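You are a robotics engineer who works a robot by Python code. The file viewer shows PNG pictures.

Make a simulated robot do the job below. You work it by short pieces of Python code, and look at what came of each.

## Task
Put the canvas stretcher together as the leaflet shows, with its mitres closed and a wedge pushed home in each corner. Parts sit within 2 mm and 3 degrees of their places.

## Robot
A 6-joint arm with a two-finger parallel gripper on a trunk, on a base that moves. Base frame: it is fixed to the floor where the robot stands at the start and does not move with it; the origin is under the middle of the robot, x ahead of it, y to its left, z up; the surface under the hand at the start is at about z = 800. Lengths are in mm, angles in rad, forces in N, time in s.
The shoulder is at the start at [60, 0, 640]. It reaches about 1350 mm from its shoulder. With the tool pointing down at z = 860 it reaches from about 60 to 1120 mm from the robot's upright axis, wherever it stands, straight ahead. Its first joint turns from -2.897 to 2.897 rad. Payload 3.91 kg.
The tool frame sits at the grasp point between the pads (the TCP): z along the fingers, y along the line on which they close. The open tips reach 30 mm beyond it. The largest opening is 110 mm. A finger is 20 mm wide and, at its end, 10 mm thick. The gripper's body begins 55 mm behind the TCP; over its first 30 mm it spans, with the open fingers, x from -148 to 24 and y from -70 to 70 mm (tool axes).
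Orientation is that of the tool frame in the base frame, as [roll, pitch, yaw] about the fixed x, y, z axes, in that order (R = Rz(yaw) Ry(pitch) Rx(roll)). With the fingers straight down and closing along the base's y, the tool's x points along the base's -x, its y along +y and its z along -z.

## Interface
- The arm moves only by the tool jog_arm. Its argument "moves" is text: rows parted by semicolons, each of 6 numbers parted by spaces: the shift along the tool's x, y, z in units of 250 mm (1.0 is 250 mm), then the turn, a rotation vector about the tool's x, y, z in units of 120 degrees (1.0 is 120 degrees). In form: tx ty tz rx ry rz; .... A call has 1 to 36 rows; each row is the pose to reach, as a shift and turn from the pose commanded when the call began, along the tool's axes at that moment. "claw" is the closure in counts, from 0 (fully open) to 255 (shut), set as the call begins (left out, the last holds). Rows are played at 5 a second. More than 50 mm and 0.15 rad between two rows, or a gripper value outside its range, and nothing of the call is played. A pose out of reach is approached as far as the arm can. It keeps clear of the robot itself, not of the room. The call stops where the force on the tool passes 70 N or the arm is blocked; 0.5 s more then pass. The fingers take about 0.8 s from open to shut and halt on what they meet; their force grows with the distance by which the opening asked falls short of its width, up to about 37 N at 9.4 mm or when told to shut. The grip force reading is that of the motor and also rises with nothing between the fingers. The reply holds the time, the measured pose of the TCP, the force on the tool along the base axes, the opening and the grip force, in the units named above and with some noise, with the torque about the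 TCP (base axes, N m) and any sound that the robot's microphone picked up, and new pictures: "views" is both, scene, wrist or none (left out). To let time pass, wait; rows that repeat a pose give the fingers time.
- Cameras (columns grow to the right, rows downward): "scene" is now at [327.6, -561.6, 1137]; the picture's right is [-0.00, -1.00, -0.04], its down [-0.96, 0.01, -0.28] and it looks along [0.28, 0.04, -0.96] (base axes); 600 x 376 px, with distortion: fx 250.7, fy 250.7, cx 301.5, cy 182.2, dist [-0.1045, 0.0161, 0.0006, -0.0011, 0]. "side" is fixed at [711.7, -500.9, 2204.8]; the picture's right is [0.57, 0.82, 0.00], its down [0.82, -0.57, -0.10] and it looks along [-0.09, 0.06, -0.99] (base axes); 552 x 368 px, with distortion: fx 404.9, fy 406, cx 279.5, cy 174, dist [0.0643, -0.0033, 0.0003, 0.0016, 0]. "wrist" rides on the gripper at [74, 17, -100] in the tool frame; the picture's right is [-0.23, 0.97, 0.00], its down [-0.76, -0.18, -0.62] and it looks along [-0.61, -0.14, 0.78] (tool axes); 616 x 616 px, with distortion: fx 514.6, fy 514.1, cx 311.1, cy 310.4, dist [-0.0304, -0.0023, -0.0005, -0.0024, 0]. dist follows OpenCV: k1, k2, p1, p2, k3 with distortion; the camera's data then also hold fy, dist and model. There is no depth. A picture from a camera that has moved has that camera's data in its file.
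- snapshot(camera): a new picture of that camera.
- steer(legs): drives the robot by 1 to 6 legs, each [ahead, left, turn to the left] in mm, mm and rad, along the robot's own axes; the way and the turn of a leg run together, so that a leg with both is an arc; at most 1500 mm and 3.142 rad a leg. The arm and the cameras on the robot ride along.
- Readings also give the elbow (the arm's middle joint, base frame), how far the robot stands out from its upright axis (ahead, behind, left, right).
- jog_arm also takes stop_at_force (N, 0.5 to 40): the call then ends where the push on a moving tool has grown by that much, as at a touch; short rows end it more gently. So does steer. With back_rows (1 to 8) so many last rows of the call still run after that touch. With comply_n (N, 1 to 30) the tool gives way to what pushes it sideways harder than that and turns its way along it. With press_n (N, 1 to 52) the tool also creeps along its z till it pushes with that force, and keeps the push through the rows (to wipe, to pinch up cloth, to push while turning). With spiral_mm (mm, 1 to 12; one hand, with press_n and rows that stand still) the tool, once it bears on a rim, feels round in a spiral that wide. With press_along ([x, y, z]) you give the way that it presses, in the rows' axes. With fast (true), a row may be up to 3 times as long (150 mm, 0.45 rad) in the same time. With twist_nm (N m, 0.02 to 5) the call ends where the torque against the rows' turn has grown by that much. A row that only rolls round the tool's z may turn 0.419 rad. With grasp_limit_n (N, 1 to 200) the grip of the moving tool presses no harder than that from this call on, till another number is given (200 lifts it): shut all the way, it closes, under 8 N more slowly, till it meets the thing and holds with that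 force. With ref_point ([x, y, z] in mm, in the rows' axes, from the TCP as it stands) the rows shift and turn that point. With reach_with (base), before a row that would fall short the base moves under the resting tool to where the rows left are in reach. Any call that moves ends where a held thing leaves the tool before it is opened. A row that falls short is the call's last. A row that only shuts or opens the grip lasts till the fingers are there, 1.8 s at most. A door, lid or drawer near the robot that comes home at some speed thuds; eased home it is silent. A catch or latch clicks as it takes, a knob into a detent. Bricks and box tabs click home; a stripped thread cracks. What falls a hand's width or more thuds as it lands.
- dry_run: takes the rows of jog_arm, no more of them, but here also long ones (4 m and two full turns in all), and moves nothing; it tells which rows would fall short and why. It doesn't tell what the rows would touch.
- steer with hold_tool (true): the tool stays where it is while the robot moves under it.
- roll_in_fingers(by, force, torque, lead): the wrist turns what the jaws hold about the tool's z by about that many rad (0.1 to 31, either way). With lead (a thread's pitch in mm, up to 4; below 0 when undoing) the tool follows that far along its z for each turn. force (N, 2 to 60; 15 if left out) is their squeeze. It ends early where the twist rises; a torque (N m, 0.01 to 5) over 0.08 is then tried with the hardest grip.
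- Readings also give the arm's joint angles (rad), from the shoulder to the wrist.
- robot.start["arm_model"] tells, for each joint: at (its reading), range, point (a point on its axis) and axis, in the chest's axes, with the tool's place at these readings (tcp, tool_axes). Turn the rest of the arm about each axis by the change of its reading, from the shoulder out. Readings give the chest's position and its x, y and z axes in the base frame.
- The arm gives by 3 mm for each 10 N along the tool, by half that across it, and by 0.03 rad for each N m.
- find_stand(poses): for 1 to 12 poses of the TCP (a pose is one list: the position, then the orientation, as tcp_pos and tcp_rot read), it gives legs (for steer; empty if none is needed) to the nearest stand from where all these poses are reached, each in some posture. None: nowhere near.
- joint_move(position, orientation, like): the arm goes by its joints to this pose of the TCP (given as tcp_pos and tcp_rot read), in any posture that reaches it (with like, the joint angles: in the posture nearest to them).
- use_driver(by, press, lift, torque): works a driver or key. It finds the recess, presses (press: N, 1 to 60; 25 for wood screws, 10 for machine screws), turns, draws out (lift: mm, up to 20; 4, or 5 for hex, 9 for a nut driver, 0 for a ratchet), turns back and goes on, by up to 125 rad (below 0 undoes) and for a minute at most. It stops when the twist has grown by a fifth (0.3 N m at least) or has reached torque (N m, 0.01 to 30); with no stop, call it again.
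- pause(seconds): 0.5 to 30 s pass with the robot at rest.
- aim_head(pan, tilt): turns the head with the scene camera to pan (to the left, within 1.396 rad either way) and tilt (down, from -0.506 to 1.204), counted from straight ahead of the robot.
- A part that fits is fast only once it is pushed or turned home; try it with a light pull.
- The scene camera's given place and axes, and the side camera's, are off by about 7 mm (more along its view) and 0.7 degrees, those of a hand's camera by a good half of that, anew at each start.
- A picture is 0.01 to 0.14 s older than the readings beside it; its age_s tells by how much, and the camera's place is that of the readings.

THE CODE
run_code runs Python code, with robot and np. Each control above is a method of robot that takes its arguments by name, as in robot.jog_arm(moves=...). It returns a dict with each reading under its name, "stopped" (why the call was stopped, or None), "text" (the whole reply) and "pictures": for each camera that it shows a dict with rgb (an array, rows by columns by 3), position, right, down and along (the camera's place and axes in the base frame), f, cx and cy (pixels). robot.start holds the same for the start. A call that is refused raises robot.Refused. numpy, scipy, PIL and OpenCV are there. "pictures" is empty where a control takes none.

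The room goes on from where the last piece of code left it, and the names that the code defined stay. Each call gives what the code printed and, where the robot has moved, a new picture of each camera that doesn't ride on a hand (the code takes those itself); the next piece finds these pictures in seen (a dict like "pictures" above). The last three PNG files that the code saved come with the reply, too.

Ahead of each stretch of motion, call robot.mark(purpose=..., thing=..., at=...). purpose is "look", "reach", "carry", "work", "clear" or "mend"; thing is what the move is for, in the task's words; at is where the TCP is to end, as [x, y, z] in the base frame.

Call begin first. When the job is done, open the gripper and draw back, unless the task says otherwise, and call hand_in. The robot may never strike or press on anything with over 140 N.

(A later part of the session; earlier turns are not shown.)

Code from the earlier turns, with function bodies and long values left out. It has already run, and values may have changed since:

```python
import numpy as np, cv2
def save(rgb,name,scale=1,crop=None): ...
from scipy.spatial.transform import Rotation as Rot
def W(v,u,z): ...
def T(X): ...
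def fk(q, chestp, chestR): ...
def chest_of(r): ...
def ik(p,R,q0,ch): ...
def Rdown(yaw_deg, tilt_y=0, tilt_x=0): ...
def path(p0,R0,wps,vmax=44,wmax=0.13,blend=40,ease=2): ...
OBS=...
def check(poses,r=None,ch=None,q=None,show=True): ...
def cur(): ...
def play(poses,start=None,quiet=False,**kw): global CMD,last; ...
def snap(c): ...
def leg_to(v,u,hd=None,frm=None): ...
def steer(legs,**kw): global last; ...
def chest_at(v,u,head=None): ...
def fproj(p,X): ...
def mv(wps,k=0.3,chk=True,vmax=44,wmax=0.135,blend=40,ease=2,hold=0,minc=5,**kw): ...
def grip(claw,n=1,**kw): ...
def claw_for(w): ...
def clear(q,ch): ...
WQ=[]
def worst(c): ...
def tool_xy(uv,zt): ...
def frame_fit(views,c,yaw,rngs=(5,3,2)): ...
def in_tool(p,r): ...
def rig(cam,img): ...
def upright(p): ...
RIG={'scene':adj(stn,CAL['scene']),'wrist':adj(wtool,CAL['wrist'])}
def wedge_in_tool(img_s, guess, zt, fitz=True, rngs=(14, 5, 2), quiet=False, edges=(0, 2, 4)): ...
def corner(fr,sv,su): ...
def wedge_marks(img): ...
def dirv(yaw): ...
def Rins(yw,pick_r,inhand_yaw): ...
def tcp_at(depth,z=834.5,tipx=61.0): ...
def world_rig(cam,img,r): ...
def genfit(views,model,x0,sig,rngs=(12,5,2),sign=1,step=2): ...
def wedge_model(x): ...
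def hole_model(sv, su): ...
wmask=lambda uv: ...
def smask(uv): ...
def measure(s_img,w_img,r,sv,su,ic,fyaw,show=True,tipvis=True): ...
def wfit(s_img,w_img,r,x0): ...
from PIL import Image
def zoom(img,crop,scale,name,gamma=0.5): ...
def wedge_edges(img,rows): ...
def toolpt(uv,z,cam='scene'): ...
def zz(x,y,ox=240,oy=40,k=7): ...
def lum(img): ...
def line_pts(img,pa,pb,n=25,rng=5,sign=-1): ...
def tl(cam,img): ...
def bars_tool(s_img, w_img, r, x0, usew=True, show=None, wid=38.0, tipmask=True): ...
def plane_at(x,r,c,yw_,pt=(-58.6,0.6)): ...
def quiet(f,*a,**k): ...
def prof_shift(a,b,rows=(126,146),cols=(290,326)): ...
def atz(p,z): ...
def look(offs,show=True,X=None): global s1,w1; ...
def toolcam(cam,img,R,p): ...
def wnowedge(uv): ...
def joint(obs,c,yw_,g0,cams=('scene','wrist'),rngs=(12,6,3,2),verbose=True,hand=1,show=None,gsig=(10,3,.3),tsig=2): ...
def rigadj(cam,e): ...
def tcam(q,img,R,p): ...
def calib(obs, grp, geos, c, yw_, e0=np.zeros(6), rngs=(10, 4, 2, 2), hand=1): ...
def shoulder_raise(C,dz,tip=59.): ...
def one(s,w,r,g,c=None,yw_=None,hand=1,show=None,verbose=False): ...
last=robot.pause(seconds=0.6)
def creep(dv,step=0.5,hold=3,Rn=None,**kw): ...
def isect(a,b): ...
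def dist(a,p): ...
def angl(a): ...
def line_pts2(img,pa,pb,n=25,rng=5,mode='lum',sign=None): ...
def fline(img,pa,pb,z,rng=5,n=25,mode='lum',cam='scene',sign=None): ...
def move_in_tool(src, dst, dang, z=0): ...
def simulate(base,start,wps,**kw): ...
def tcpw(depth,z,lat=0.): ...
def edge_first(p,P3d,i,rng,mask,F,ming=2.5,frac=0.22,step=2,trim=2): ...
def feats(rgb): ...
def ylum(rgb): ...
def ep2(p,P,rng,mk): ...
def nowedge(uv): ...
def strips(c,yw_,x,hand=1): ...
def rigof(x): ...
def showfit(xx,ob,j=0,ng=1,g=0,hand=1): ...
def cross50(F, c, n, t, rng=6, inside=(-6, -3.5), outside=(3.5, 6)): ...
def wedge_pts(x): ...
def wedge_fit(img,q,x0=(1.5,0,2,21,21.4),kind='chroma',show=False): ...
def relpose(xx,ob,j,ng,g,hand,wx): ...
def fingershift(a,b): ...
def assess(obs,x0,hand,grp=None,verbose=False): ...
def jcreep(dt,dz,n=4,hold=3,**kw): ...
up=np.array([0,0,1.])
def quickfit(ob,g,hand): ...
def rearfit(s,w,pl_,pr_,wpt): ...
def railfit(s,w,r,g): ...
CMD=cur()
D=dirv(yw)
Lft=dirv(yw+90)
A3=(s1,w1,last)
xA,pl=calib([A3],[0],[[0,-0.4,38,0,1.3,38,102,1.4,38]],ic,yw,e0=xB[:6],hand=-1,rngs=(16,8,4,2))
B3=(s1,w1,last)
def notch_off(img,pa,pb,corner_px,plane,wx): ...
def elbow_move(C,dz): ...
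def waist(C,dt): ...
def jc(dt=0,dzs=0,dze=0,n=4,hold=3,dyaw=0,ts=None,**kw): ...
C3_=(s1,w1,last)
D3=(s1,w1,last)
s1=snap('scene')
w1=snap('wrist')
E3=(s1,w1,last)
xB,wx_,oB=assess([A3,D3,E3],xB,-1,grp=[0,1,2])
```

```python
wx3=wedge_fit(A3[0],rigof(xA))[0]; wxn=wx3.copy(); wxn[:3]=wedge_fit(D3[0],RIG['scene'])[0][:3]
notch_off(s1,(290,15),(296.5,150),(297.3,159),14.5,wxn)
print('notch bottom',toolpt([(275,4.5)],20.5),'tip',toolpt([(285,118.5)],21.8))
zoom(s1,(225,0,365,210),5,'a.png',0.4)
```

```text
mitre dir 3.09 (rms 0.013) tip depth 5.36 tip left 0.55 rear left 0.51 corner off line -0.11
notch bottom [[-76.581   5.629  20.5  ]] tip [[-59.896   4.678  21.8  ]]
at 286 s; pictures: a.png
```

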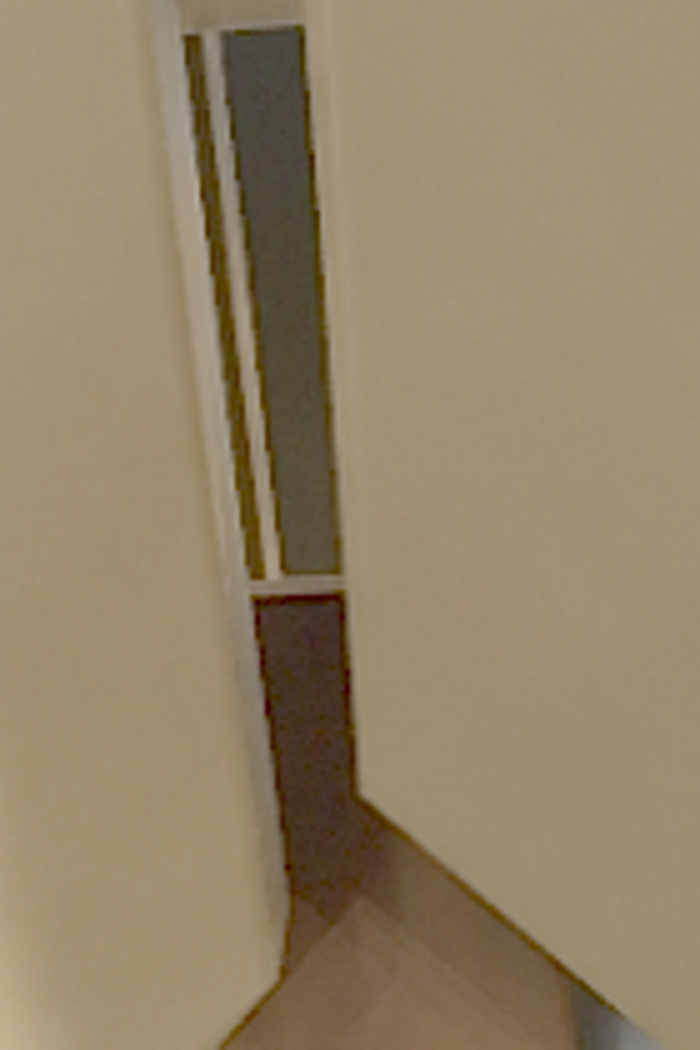

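```python
def onx(uv,x,cam):
    a=toolpt([uv],0,cam)[0]; p=RIG[cam]['position']; d=a-p; return p+d*(x-p[0])/d[0]
zoom(w1,(325,170,425,300),8,'a.png',0.6)
for nm,uv in (('tip inner',(338,187.5)),('tip outer',(372,186)),('below step',(385.5,229.5)),('step outer',(401,229.5))): print(nm,onx(uv,10,'wrist'))
lb=fline(s1,(250,232),(135,358),14.5,rng=4); print(lb)
for adv in (13,17):
    print(adv,[round(abs(dist(lb,np.array([-10-adv,y+adv*0.054]))),2) for y in (22.1,24)])
```

```text
tip inner [10.    13.53  29.735]
tip outer [10.    22.836 26.202]
below step [10.    23.733  2.046]
step outer [10.    27.211  0.668]
(array([-26.242,  25.004]), array([0.76, 0.65]), np.float64(0.015486087645273802))
13 [np.float64(3.78), np.float64(2.33)]
17 [np.float64(1.02), np.float64(0.43)]
at 286 s; pictures: a.png
```

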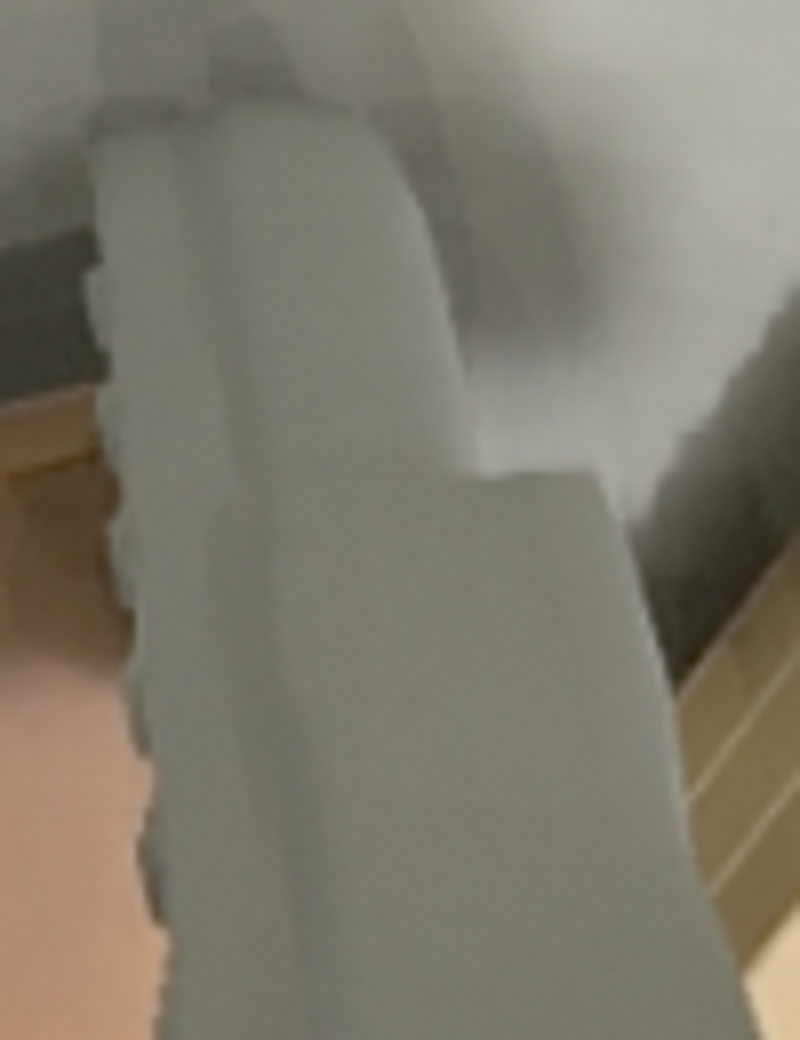

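```python
import inspect
s_=snap('scene'); w_=snap('wrist'); d_s=snap('side')
save(s_['rgb'],'s.png',2); save(w_['rgb'],'w.png',1.5); save(d_s['rgb'],'d.png',2)
print(T(cur()[0]), last['text'])
```

```text
[741.23  472.717 831.2  ] time_s: 286.3
tcp_pos: [863.4, 165.6, 831.2]
tcp_rot: [3.14, -0.01, -1.239]
wrist_force: [0.9, 0.1, -0.1]
mean force: [0.01, 0.08, 0.18]
wrist_torque: [0.0, -0.05, 0.01]
opening: 24.2
grip_force: 37.2
joint angles: [-0.827, 0.492, 0.0, 1.342, -0.01, 1.306, -1.459]
elbow: [370.5, -62.9, 1139.1]
joints allow a turn about the tool's z of: [4.363, -1.396]
robot x, y, heading: [22.2, -181.3, -0.385]
stands out: [713.0, 305.0, 744.0, 305.0]
chest position: [83.0, -202.4, 639.4]
chest axes: [[0.9269, -0.3752, -0.0039], [0.3752, 0.9269, -0.0032], [0.0048, 0.0015, 1.0]]
head pan, tilt: [0.0, 0.4]
at 286 s; pictures: s.png, w.png, d.png
```

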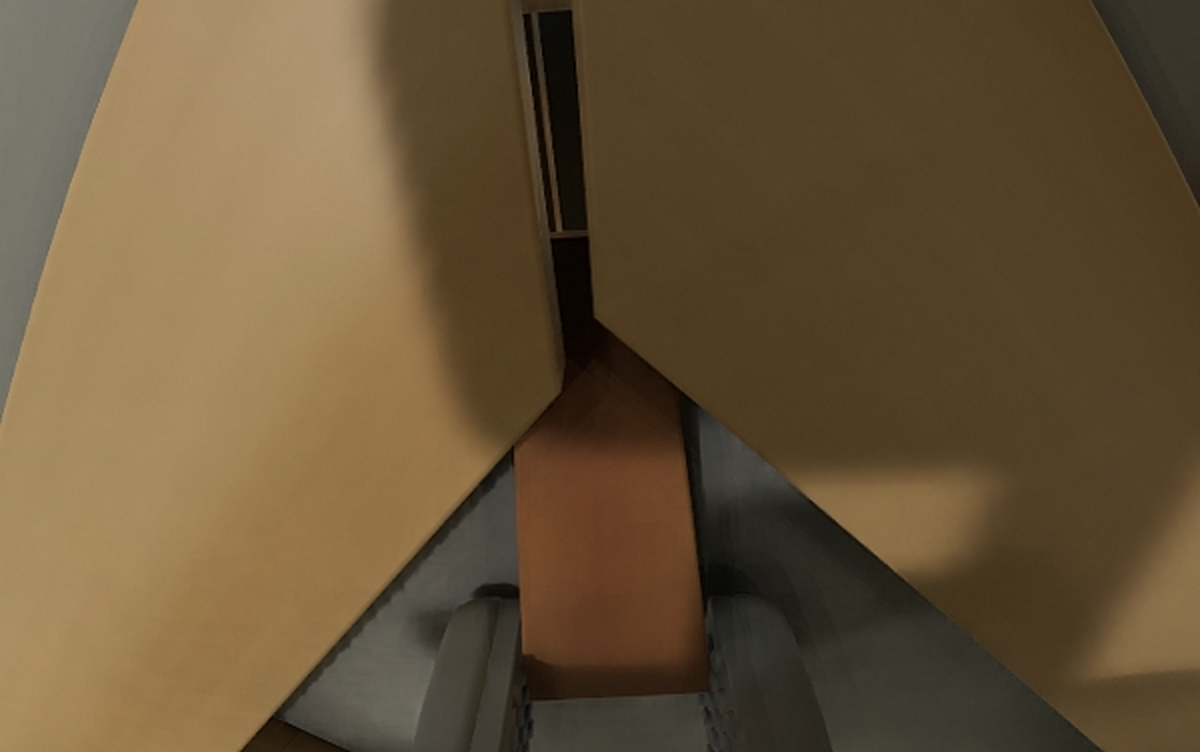

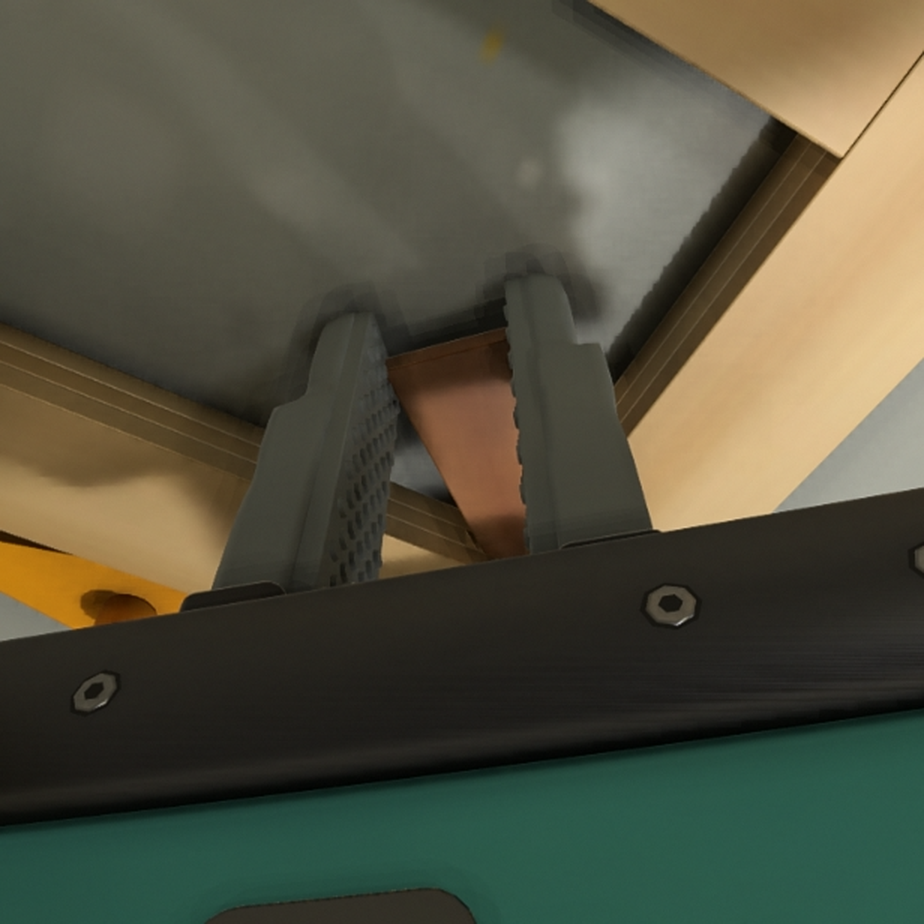

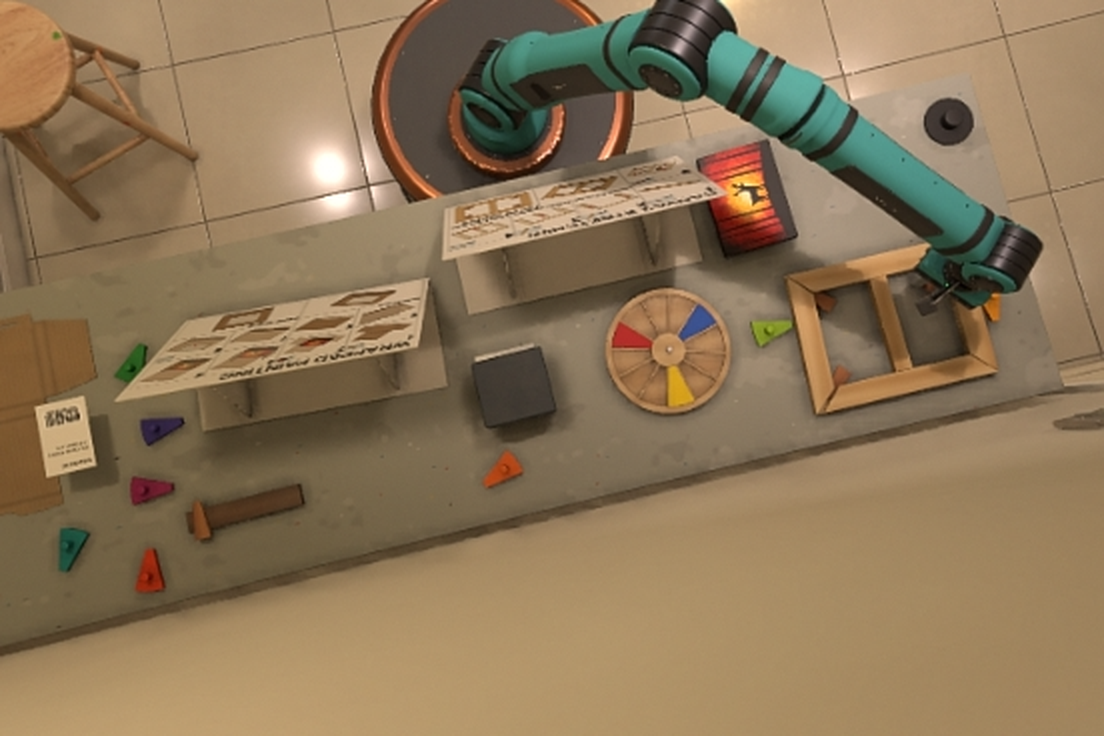

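```python
robot.mark(purpose='work',thing='wedge (front-left corner)',at=[float(a) for a in CMD[0]+D*13])
r=jc(dt=13,dyaw=-1.15,ts=[0.1,0.3,0.55,0.8,0.95,1],hold=2)
F3=(snap('scene'),snap('wrist'),r)
zoom(F3[0],(150,0,450,376),3,'s.png',0.6); save(F3[1]['rgb'],'w.png',1.3)
```

```text
tip move: along 12.84 left 0.35 up 0.01
dq mrad [-15.   -0.1   0.    0.1  -0.   -0.   20.1]
t 288.0 stop: None | tcp [731.831 479.851 831.4  ] F [ 0.092 -0.502 -0.3  ] tq [0.0, 0.0, 0.01] open 24.2 grip 36.9 q [-0.841, 0.49, 0.0, 1.346, -0.01, 1.304, -1.445]
   > mean force: [0.34, -0.03, -0.43]
   > joints allow a turn about the tool's z of: [4.363, -1.571]
at 288 s; pictures: scene, side, s.png, w.png
```

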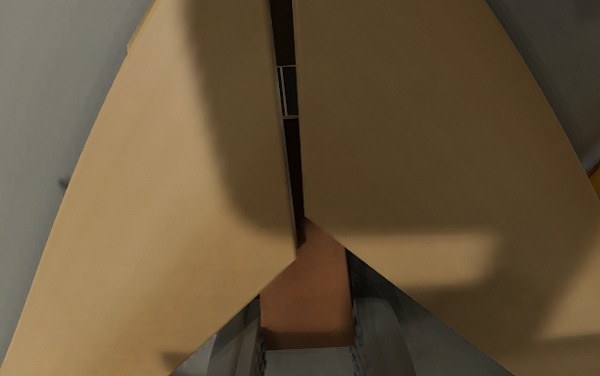

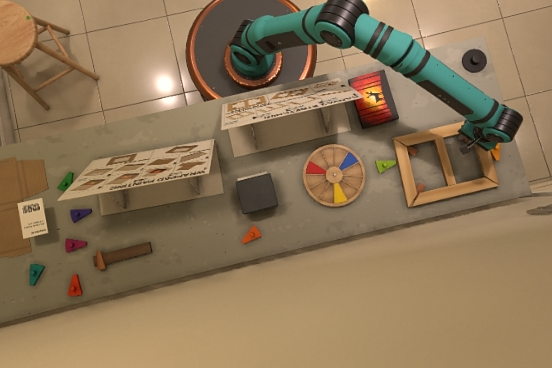

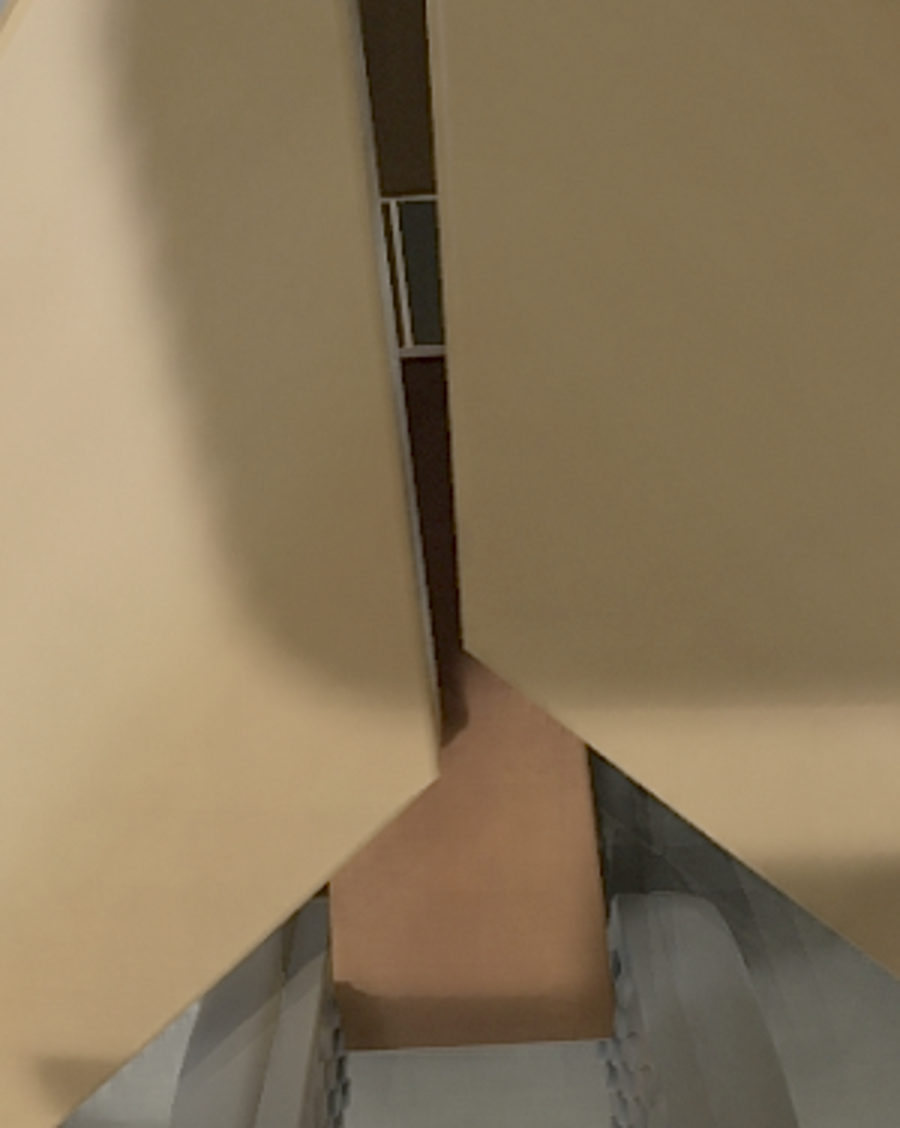

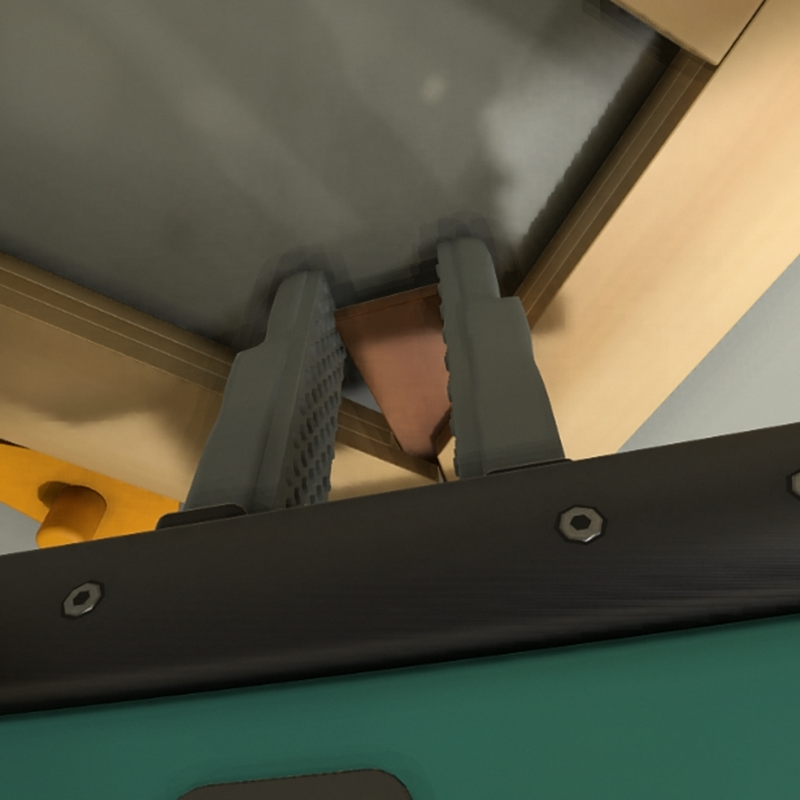

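```python
pl=15.0
print(toolpt([(304.3,216.7),(296,259)],pl)[:,:2])
print('before',toolpt([(297.5,159.5),(281,194)],pl)[:,:2])
print('notch bottom lip',toolpt([(291,117)],pl+5.0)[:,:2],toolpt([(291,117)],pl+12)[:,:2], 'before',toolpt([(285,118)],pl+5.0)[:,:2])
print('tenon edge',toolpt([(286,66)],pl+5.0)[:,:2],'before',toolpt([(273,5)],pl+5.0)[:,:2])
print(toolpt([(265,349.5),(354,346.5)],22)[:,:2])
zoom(F3[0],(250,40,340,280),5,'s.png',0.35)
zoom(s_,(250,0,340,240),5,'s0.png',0.35)
```

```text
[[-44.97    1.604]
 [-36.157   3.096]]
before [[-54.841   2.614]
 [-49.158   5.287]]
notch bottom lip [[-60.396   3.612]] [[-59.385   3.827]] before [[-60.246   4.577]]
tenon edge [[-68.067   4.22 ]] before [[-76.395   5.876]]
[[  1.82   12.259]
 [  1.232 -12.334]]
at 288 s; pictures: s.png, s0.png
```

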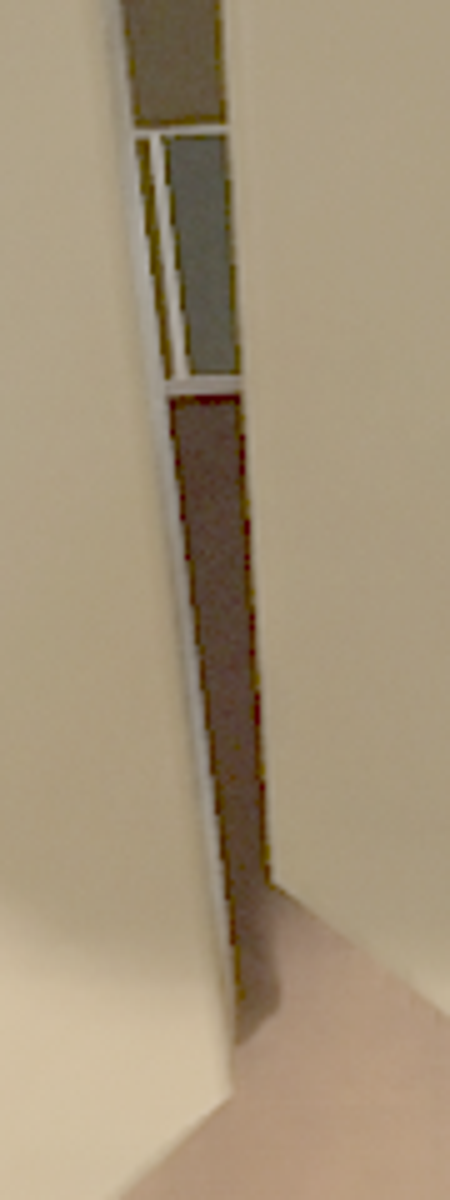

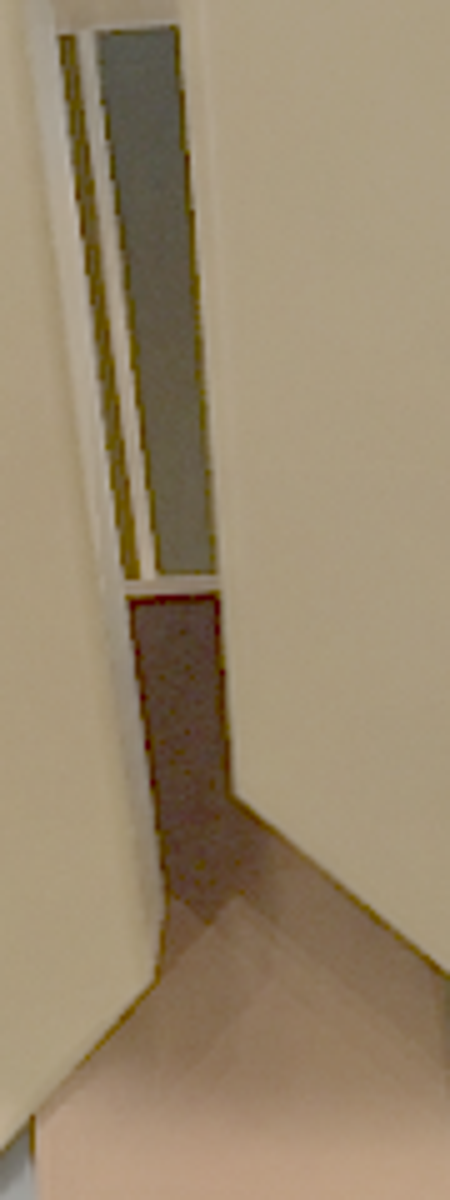

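```python
robot.mark(purpose='work',thing='wedge (front-left corner)',at=[float(a) for a in CMD[0]-D*16])
r=jc(dt=-16,dyaw=1.0,ts=[0,0,0.15,0.55,0.9,1],hold=0,claw=claw_for(29.5))
r=grip(claw_for(12),n=1)
G3=(snap('scene'),snap('wrist'),r)
zoom(G3[0],(150,0,450,376),3,'s.png',0.6); save(G3[1]['rgb'],'w.png',1.3)
```

```text
tip move: along -15.81 left -0.84 up -0.01
dq mrad [ 18.4   0.1   0.   -0.1   0.    0.  -17.5]
t 289.9 stop: None | tcp [742.746 469.984 832.   ] F [ 0.258 -0.651  0.2  ] tq [0.01, 0.02, 0.0] open 29.5 grip 0.1 q [-0.824, 0.49, 0.0, 1.346, -0.01, 1.306, -1.463]
   > joints allow a turn about the tool's z of: [4.363, -1.396]
t 290.5 stop: None | tcp [742.987 469.649 832.6  ] F [ 0.202 -0.78  -0.3  ] tq [-0.05, -0.03, 0.0] open 12.1 grip 0.0 q [-0.824, 0.492, 0.0, 1.342, -0.01, 1.307, -1.463]
   > mean force: [0.02, -0.16, 0.1]
   > joints allow a turn about the tool's z of: [4.363, -1.396]
at 291 s; pictures: scene, side, s.png, w.png
```

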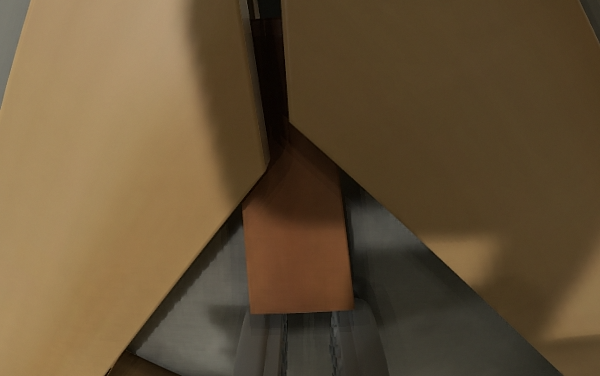

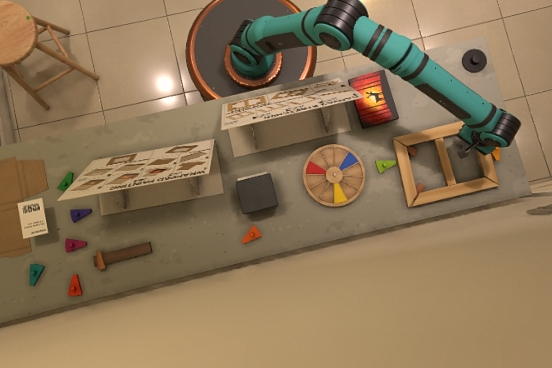

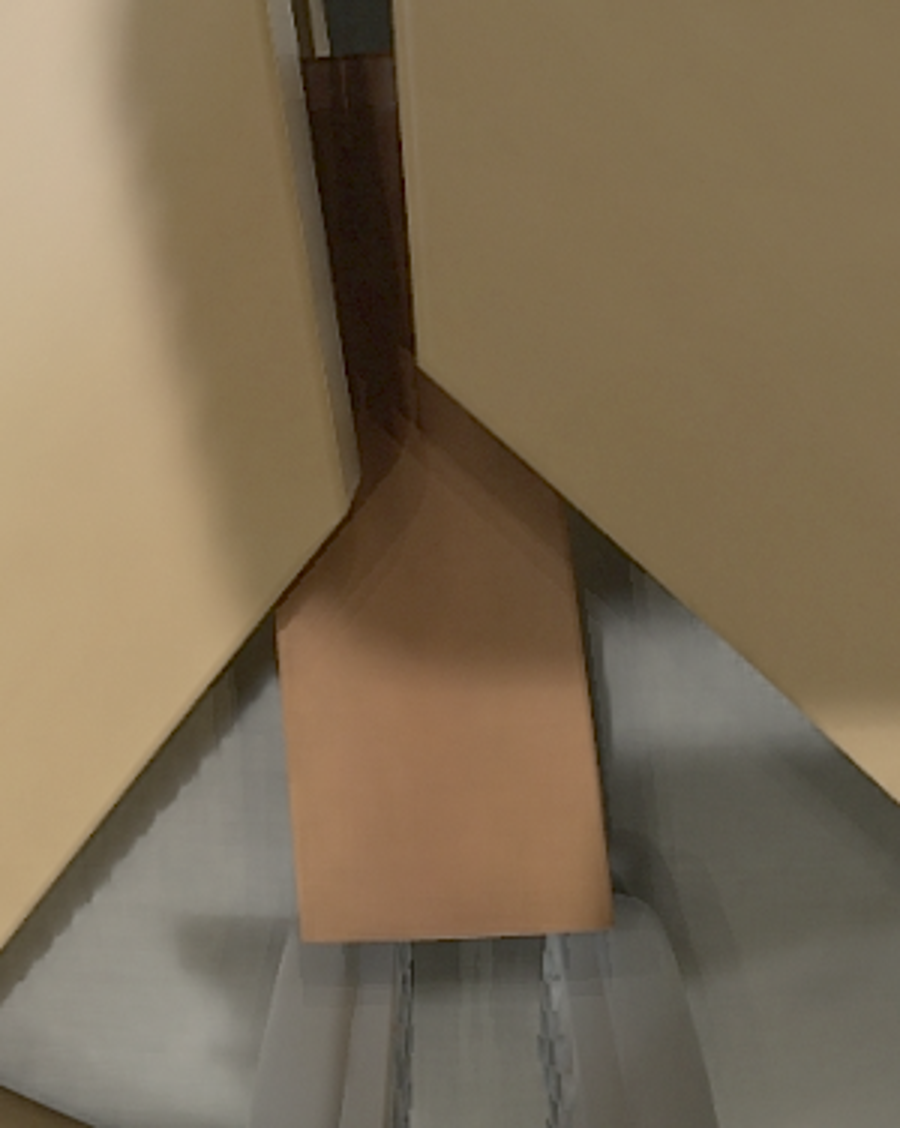

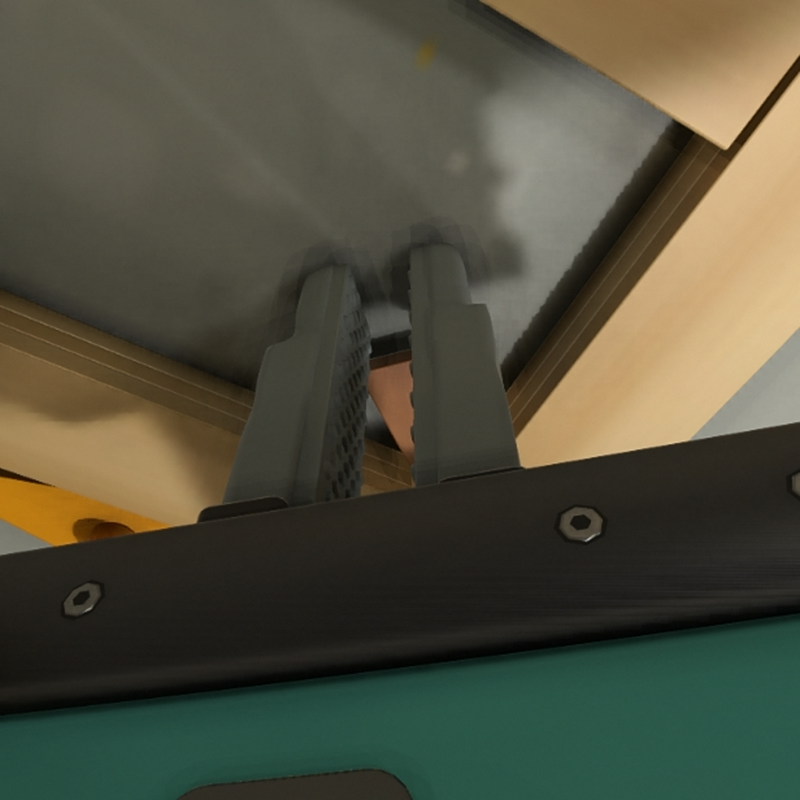

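```python
print('corners',toolpt([(288.5,121.5),(267,168)],15.3)[:,:2])
print('tip',toolpt([(266,18.5)],22.0)[:,:2])
for z in (21.5,22.5,23.5,24.5): print(z,toolpt([(250.3,314),(353.5,310)],z)[:,:2].tolist())
```

```text
corners [[-60.442   3.837]
 [-53.432   7.29 ]]
tip [[-75.044   7.168]]
21.5 [[-13.490707355496909, 14.670866553918547], [-14.411225135045065, -10.574279277073247]]
22.5 [[-12.242534862279754, 14.961873603938846], [-13.184815088038967, -10.880106031291774]]
23.5 [[-10.994362369062593, 15.252880653959144], [-11.958405041032869, -11.185932785510301]]
24.5 [[-9.746189875845438, 15.543887703979443], [-10.73199499402677, -11.49175953972883]]
at 291 s; pictures: none, as the robot has not moved
```

```python
m=fline(G3[0],(287.5,110),(281,8),15.3,rng=3); print(angl(m),m[2])
robot.mark(purpose='work',thing='wedge (front-left corner)',at=[float(a) for a in CMD[0]+D*11])
C0=CMD; ps=[]
for t,ty in ((0.1,0.6),(0.3,1),(0.65,1),(0.92,1),(1,1)):
    C=waist(C0,11.2*t); ps.append((C[0],C[1]@Rot.from_euler('z',-(2.8*ty-0.7*t),degrees=True).as_matrix()))
r=play(ps+[ps[-1]]*2,start=C0)
H3=(snap('scene'),snap('wrist'),r)
zoom(H3[0],(150,0,450,376),3,'s.png',0.5); save(H3[1]['rgb'],'w.png',1.3)
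```

```text
177.14841516290454 0.012005055744562121
t 292.0 stop: None | tcp [735.297 476.816 833.2  ] F [ 0.13  -0.056 -0.3  ] tq [0.01, 0.01, -0.01] open 12.1 grip 0.0 q [-0.836, 0.494, 0.0, 1.34, -0.01, 1.311, -1.497]
   > mean force: [0.04, -0.01, -0.06]
   > joints allow a turn about the tool's z of: [4.363, -1.396]
at 292 s; pictures: scene, side, s.png, w.png
```

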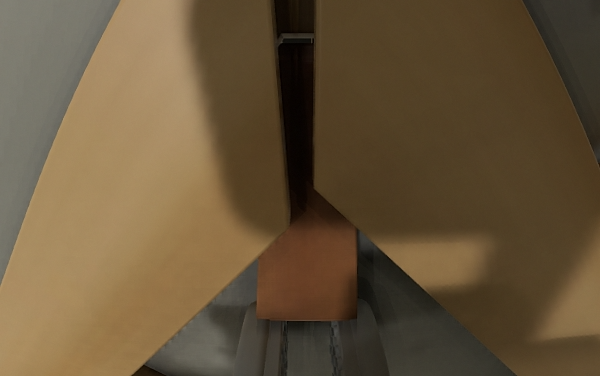

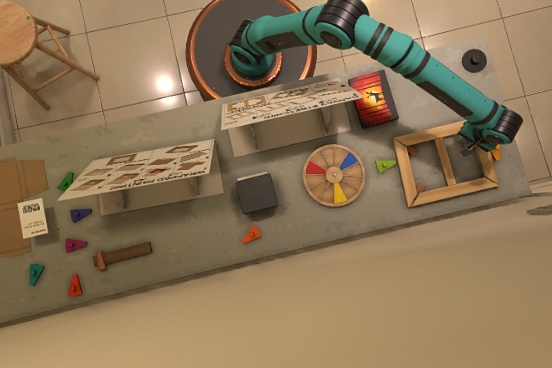

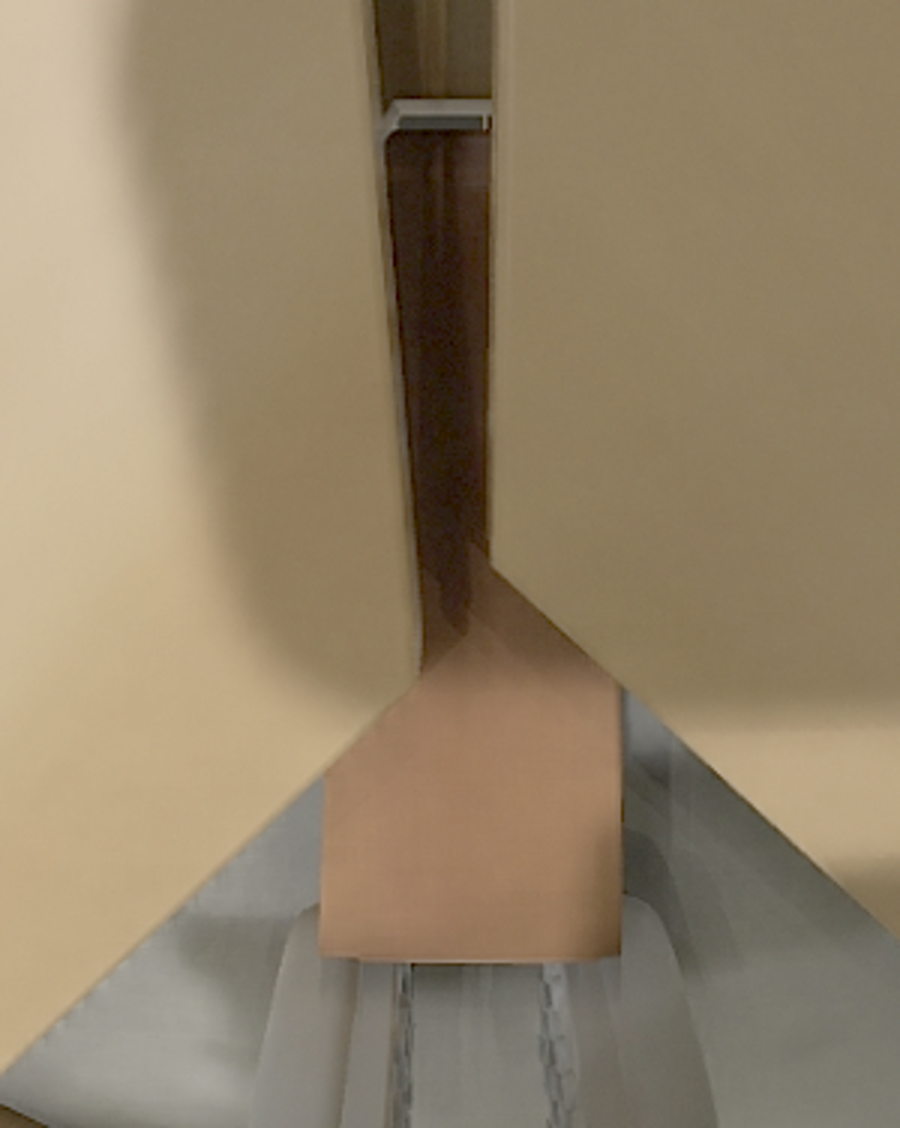

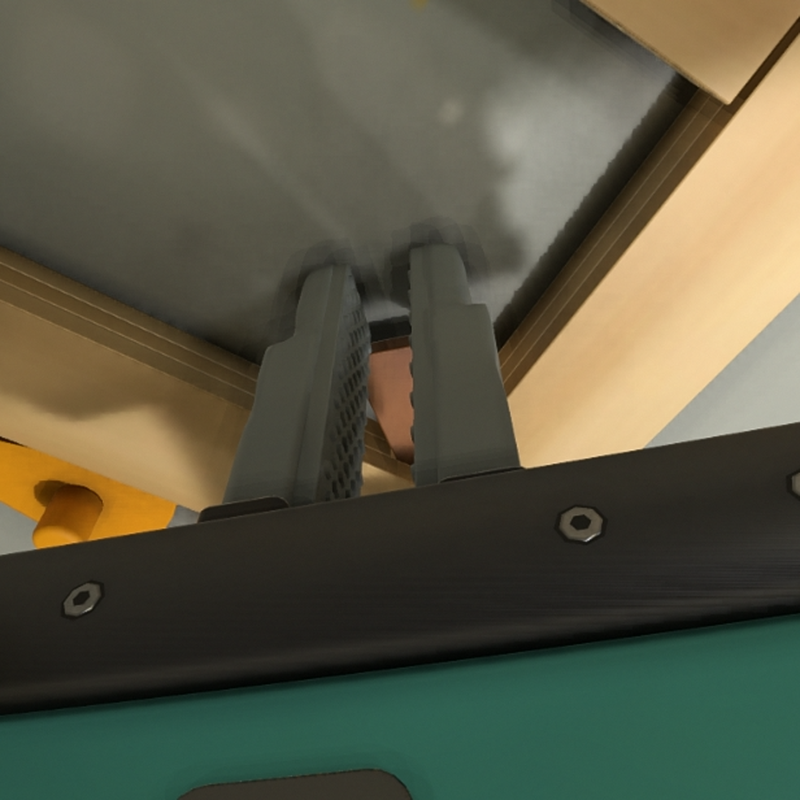

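```python
robot.mark(purpose='work',thing='wedge (front-left corner)',at=[float(a) for a in CMD[0]+D*2])
r=jc(dt=2.0,dyaw=-0.13,ts=[0.5,1],hold=2)
I3=(snap('scene'),snap('wrist'),r)
zoom(I3[0],(150,0,450,376),3,'s.png',0.5)
```

```text
tip move: along 1.98 left 0.11 up 0.00
dq mrad [-2.3 -0.   0.   0.  -0.  -0.   2.3]
t 292.9 stop: None | tcp [735.023 478.859 833.3  ] F [-0.094 -0.575  0.8  ] tq [-0.04, -0.01, 0.0] open 12.1 grip 0.0 q [-0.84, 0.494, 0.0, 1.339, -0.012, 1.312, -1.494]
   > mean force: [0.22, -0.9, -0.08]
   > joints allow a turn about the tool's z of: [4.363, -1.396]
at 293 s; pictures: scene, side, s.png
```

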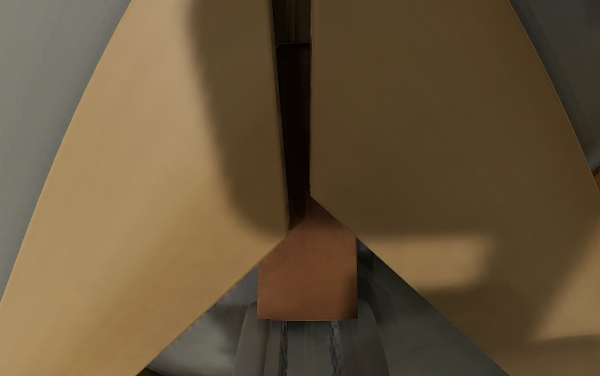

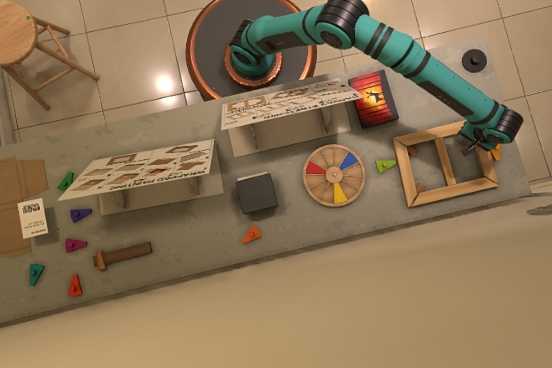

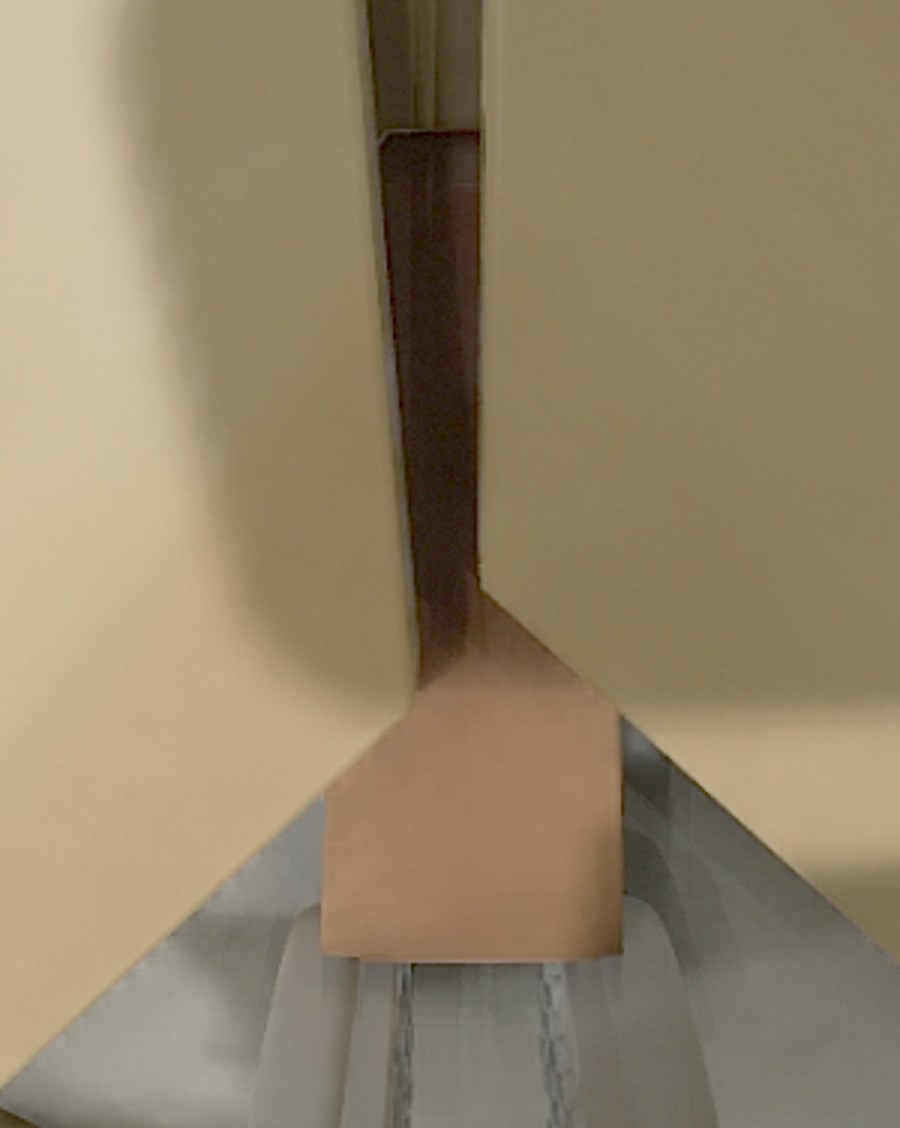

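```python
d_s=snap('side'); im=np.ascontiguousarray(d_s['rgb']).copy(); im=cv2.resize(im,None,fx=2,fy=2,interpolation=cv2.INTER_CUBIC)
for bu in (400,620):
    P=np.array([W(90+305*np.cos(a),bu+305*np.sin(a),0) for a in np.linspace(0,2*np.pi,40)])
    uv=fproj(d_s,P); cv2.polylines(im,[np.int32(uv*2)],False,(255,0,0),1)
Image.fromarray(im).save('d.png')
print(WQ)
save(robot.start['pictures']['wrist']['rgb'],'w0.png')
```

```text
[(np.float64(882.0498497301518), np.float64(-663.9683992469293), np.float64(180.88035798975898)), (np.float64(883.3858818298481), np.float64(-712.0721838838549), np.float64(180.3883089307895)), (np.float64(884.8093123348513), np.float64(-760.4928342383298), np.float64(180.19313239097755)), (np.float64(886.1051471339063), np.float64(-808.3349984099191), np.float64(180.23798294484868))]
at 293 s; pictures: d.png, w0.png
```

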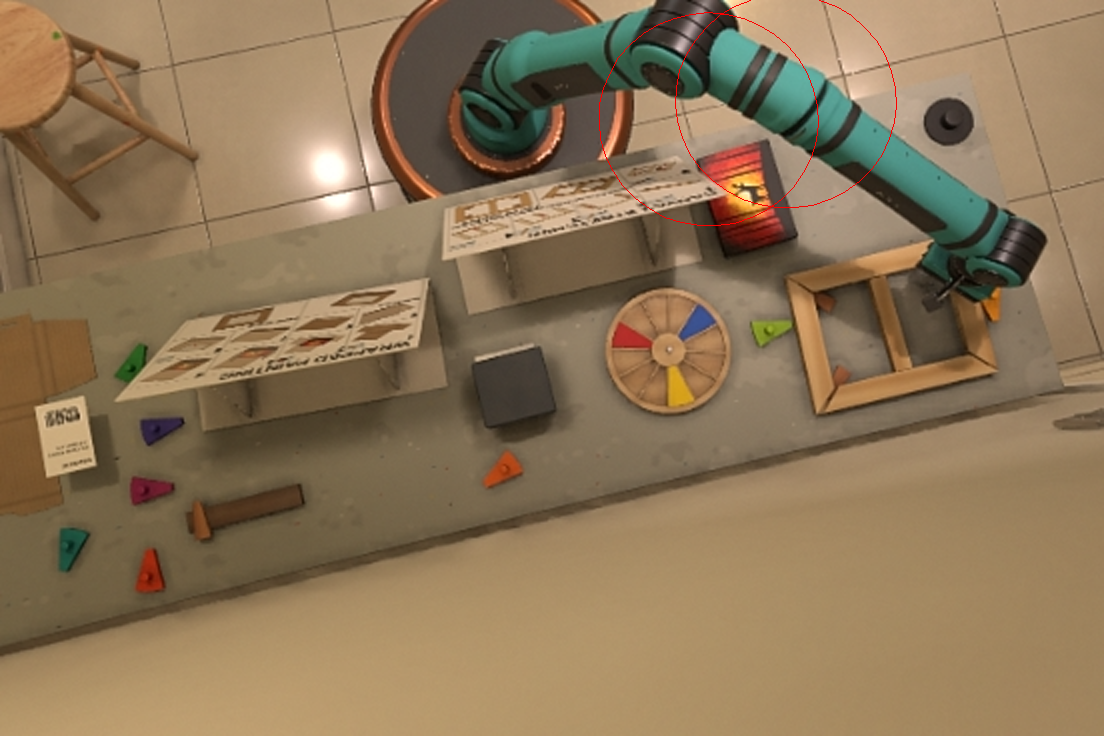

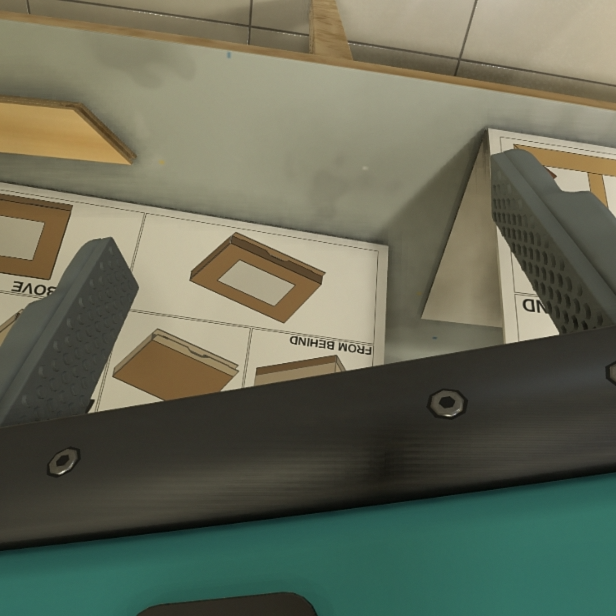

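```python
def steer_clear(q,us,v=90):
    worst={}
    for u_ in us:
        for k,c_ in clear(q,chest_at(v,u_)).items():
            if k not in worst or c_[0]<worst[k][0]: worst[k]=c_+(round(u_),)
    print('steer',worst)
print(list(OBS.keys()))
p0,R0=CMD
wpsA=[(p0-D*5+up*4,R0),(p0-D*9+up*50,R0),(W(765,400,960),Rdown(105)),(W(785,60,1035),Rdown(-20))]
psA=path(p0,R0,wpsA); qA=check(psA)
steer_clear(qA,np.linspace(-158,-540,12))
u4=-808.3
st=(W(785,60-377,1035),Rdown(-20))
wpsB=[(W(810,-520,1025),Rdown(-90)),(W(866,u4+25,985),Rdown(-150)),(W(881,u4,915),Rdown(-175)),(W(882,u4,882),Rdown(-178.6))]
psB=path(st[0],st[1],wpsB); qB=check(psB,ch=chest_at(90,-535),q=qA)
```

```text
['leaf1', 'leaf2', 'box', 'edge', 'wall']
n 24 ikerr 0.0 dq 0.11 q [-0.33, 0.12, 0.0, 1.5, 0.0, 1.52, 0.67] {'leaf1': (102, 'fore', 0), 'leaf2': (351, 'upper', 12), 'box': (241, 'fing', 23), 'edge': (102, 'upper', 0), 'wall': (62, 'head', 21)} elbow [ 264.909 -115.325 1222.172]
steer {'leaf1': (130, 'cam', -505), 'leaf2': (55, 'body', -540), 'box': (125, 'fing', -366), 'edge': (153, 'upper', -193), 'wall': (67, 'head', -158)}
n 24 ikerr 0.0 dq 0.12 q [0.36, 0.34, 0.0, 1.49, 0.0, 1.31, 2.76] {'leaf1': (135, 'cam', 0), 'leaf2': (35, 'fore', 23), 'box': (120, 'fing', 2), 'edge': (107, 'upper', 23), 'wall': (9, 'cam', 21)} elbow [ 375.863 -618.152 1183.069]
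at 293 s; pictures: none, as the robot has not moved
```

```python
robot.mark(purpose='clear',thing='wedge (front-left corner)',at=[float(a) for a in wpsA[-1][0]])
r=mv(wpsA,chk=False,blend=25)
robot.mark(purpose='reach',thing='last wedge',at=[float(a) for a in W(882,u4,882)])
r=steer([leg_to(90,-545)]); CMD=cur()
ps=path(CMD[0],CMD[1],wpsB); _=check(ps)
```

```text
t 298.4 stop: None | tcp [ 785.555   59.479 1033.9  ] F [ 0.093  0.037 -0.6  ] tq [0.02, -0.0, 0.0] open 12.1 grip 0.1 q [-0.339, 0.124, 0.0, 1.494, 0.0, 1.518, 0.682]
   > joints allow a turn about the tool's z of: [2.269, -3.665]
   off by [ 0.555 -0.521 -1.1  ] [ 0.811 -2.425 -1.311]
t 300.9 stop: None | tcp [ 783.054 -318.777 1034.5  ] F [ 0.54   0.537 -0.1  ] tq [0.03, 0.0, 0.0] open 12.1 grip 0.1 q [-0.339, 0.124, 0.0, 1.494, 0.0, 1.518, 0.682]
base [  90.494 -540.239    0.   ] head -0.2 [-116.9, -533.2, -0.383]
n 24 ikerr 0.0 dq 0.12 q [0.35, 0.34, 0.0, 1.49, 0.0, 1.31, 2.76] {'leaf1': (133, 'cam', 0), 'leaf2': (35, 'fore', 23), 'box': (120, 'fing', 2), 'edge': (107, 'upper', 23), 'wall': (9, 'cam', 21)} elbow [ 375.087 -620.499 1183.584]
at 301 s; pictures: scene, side
```

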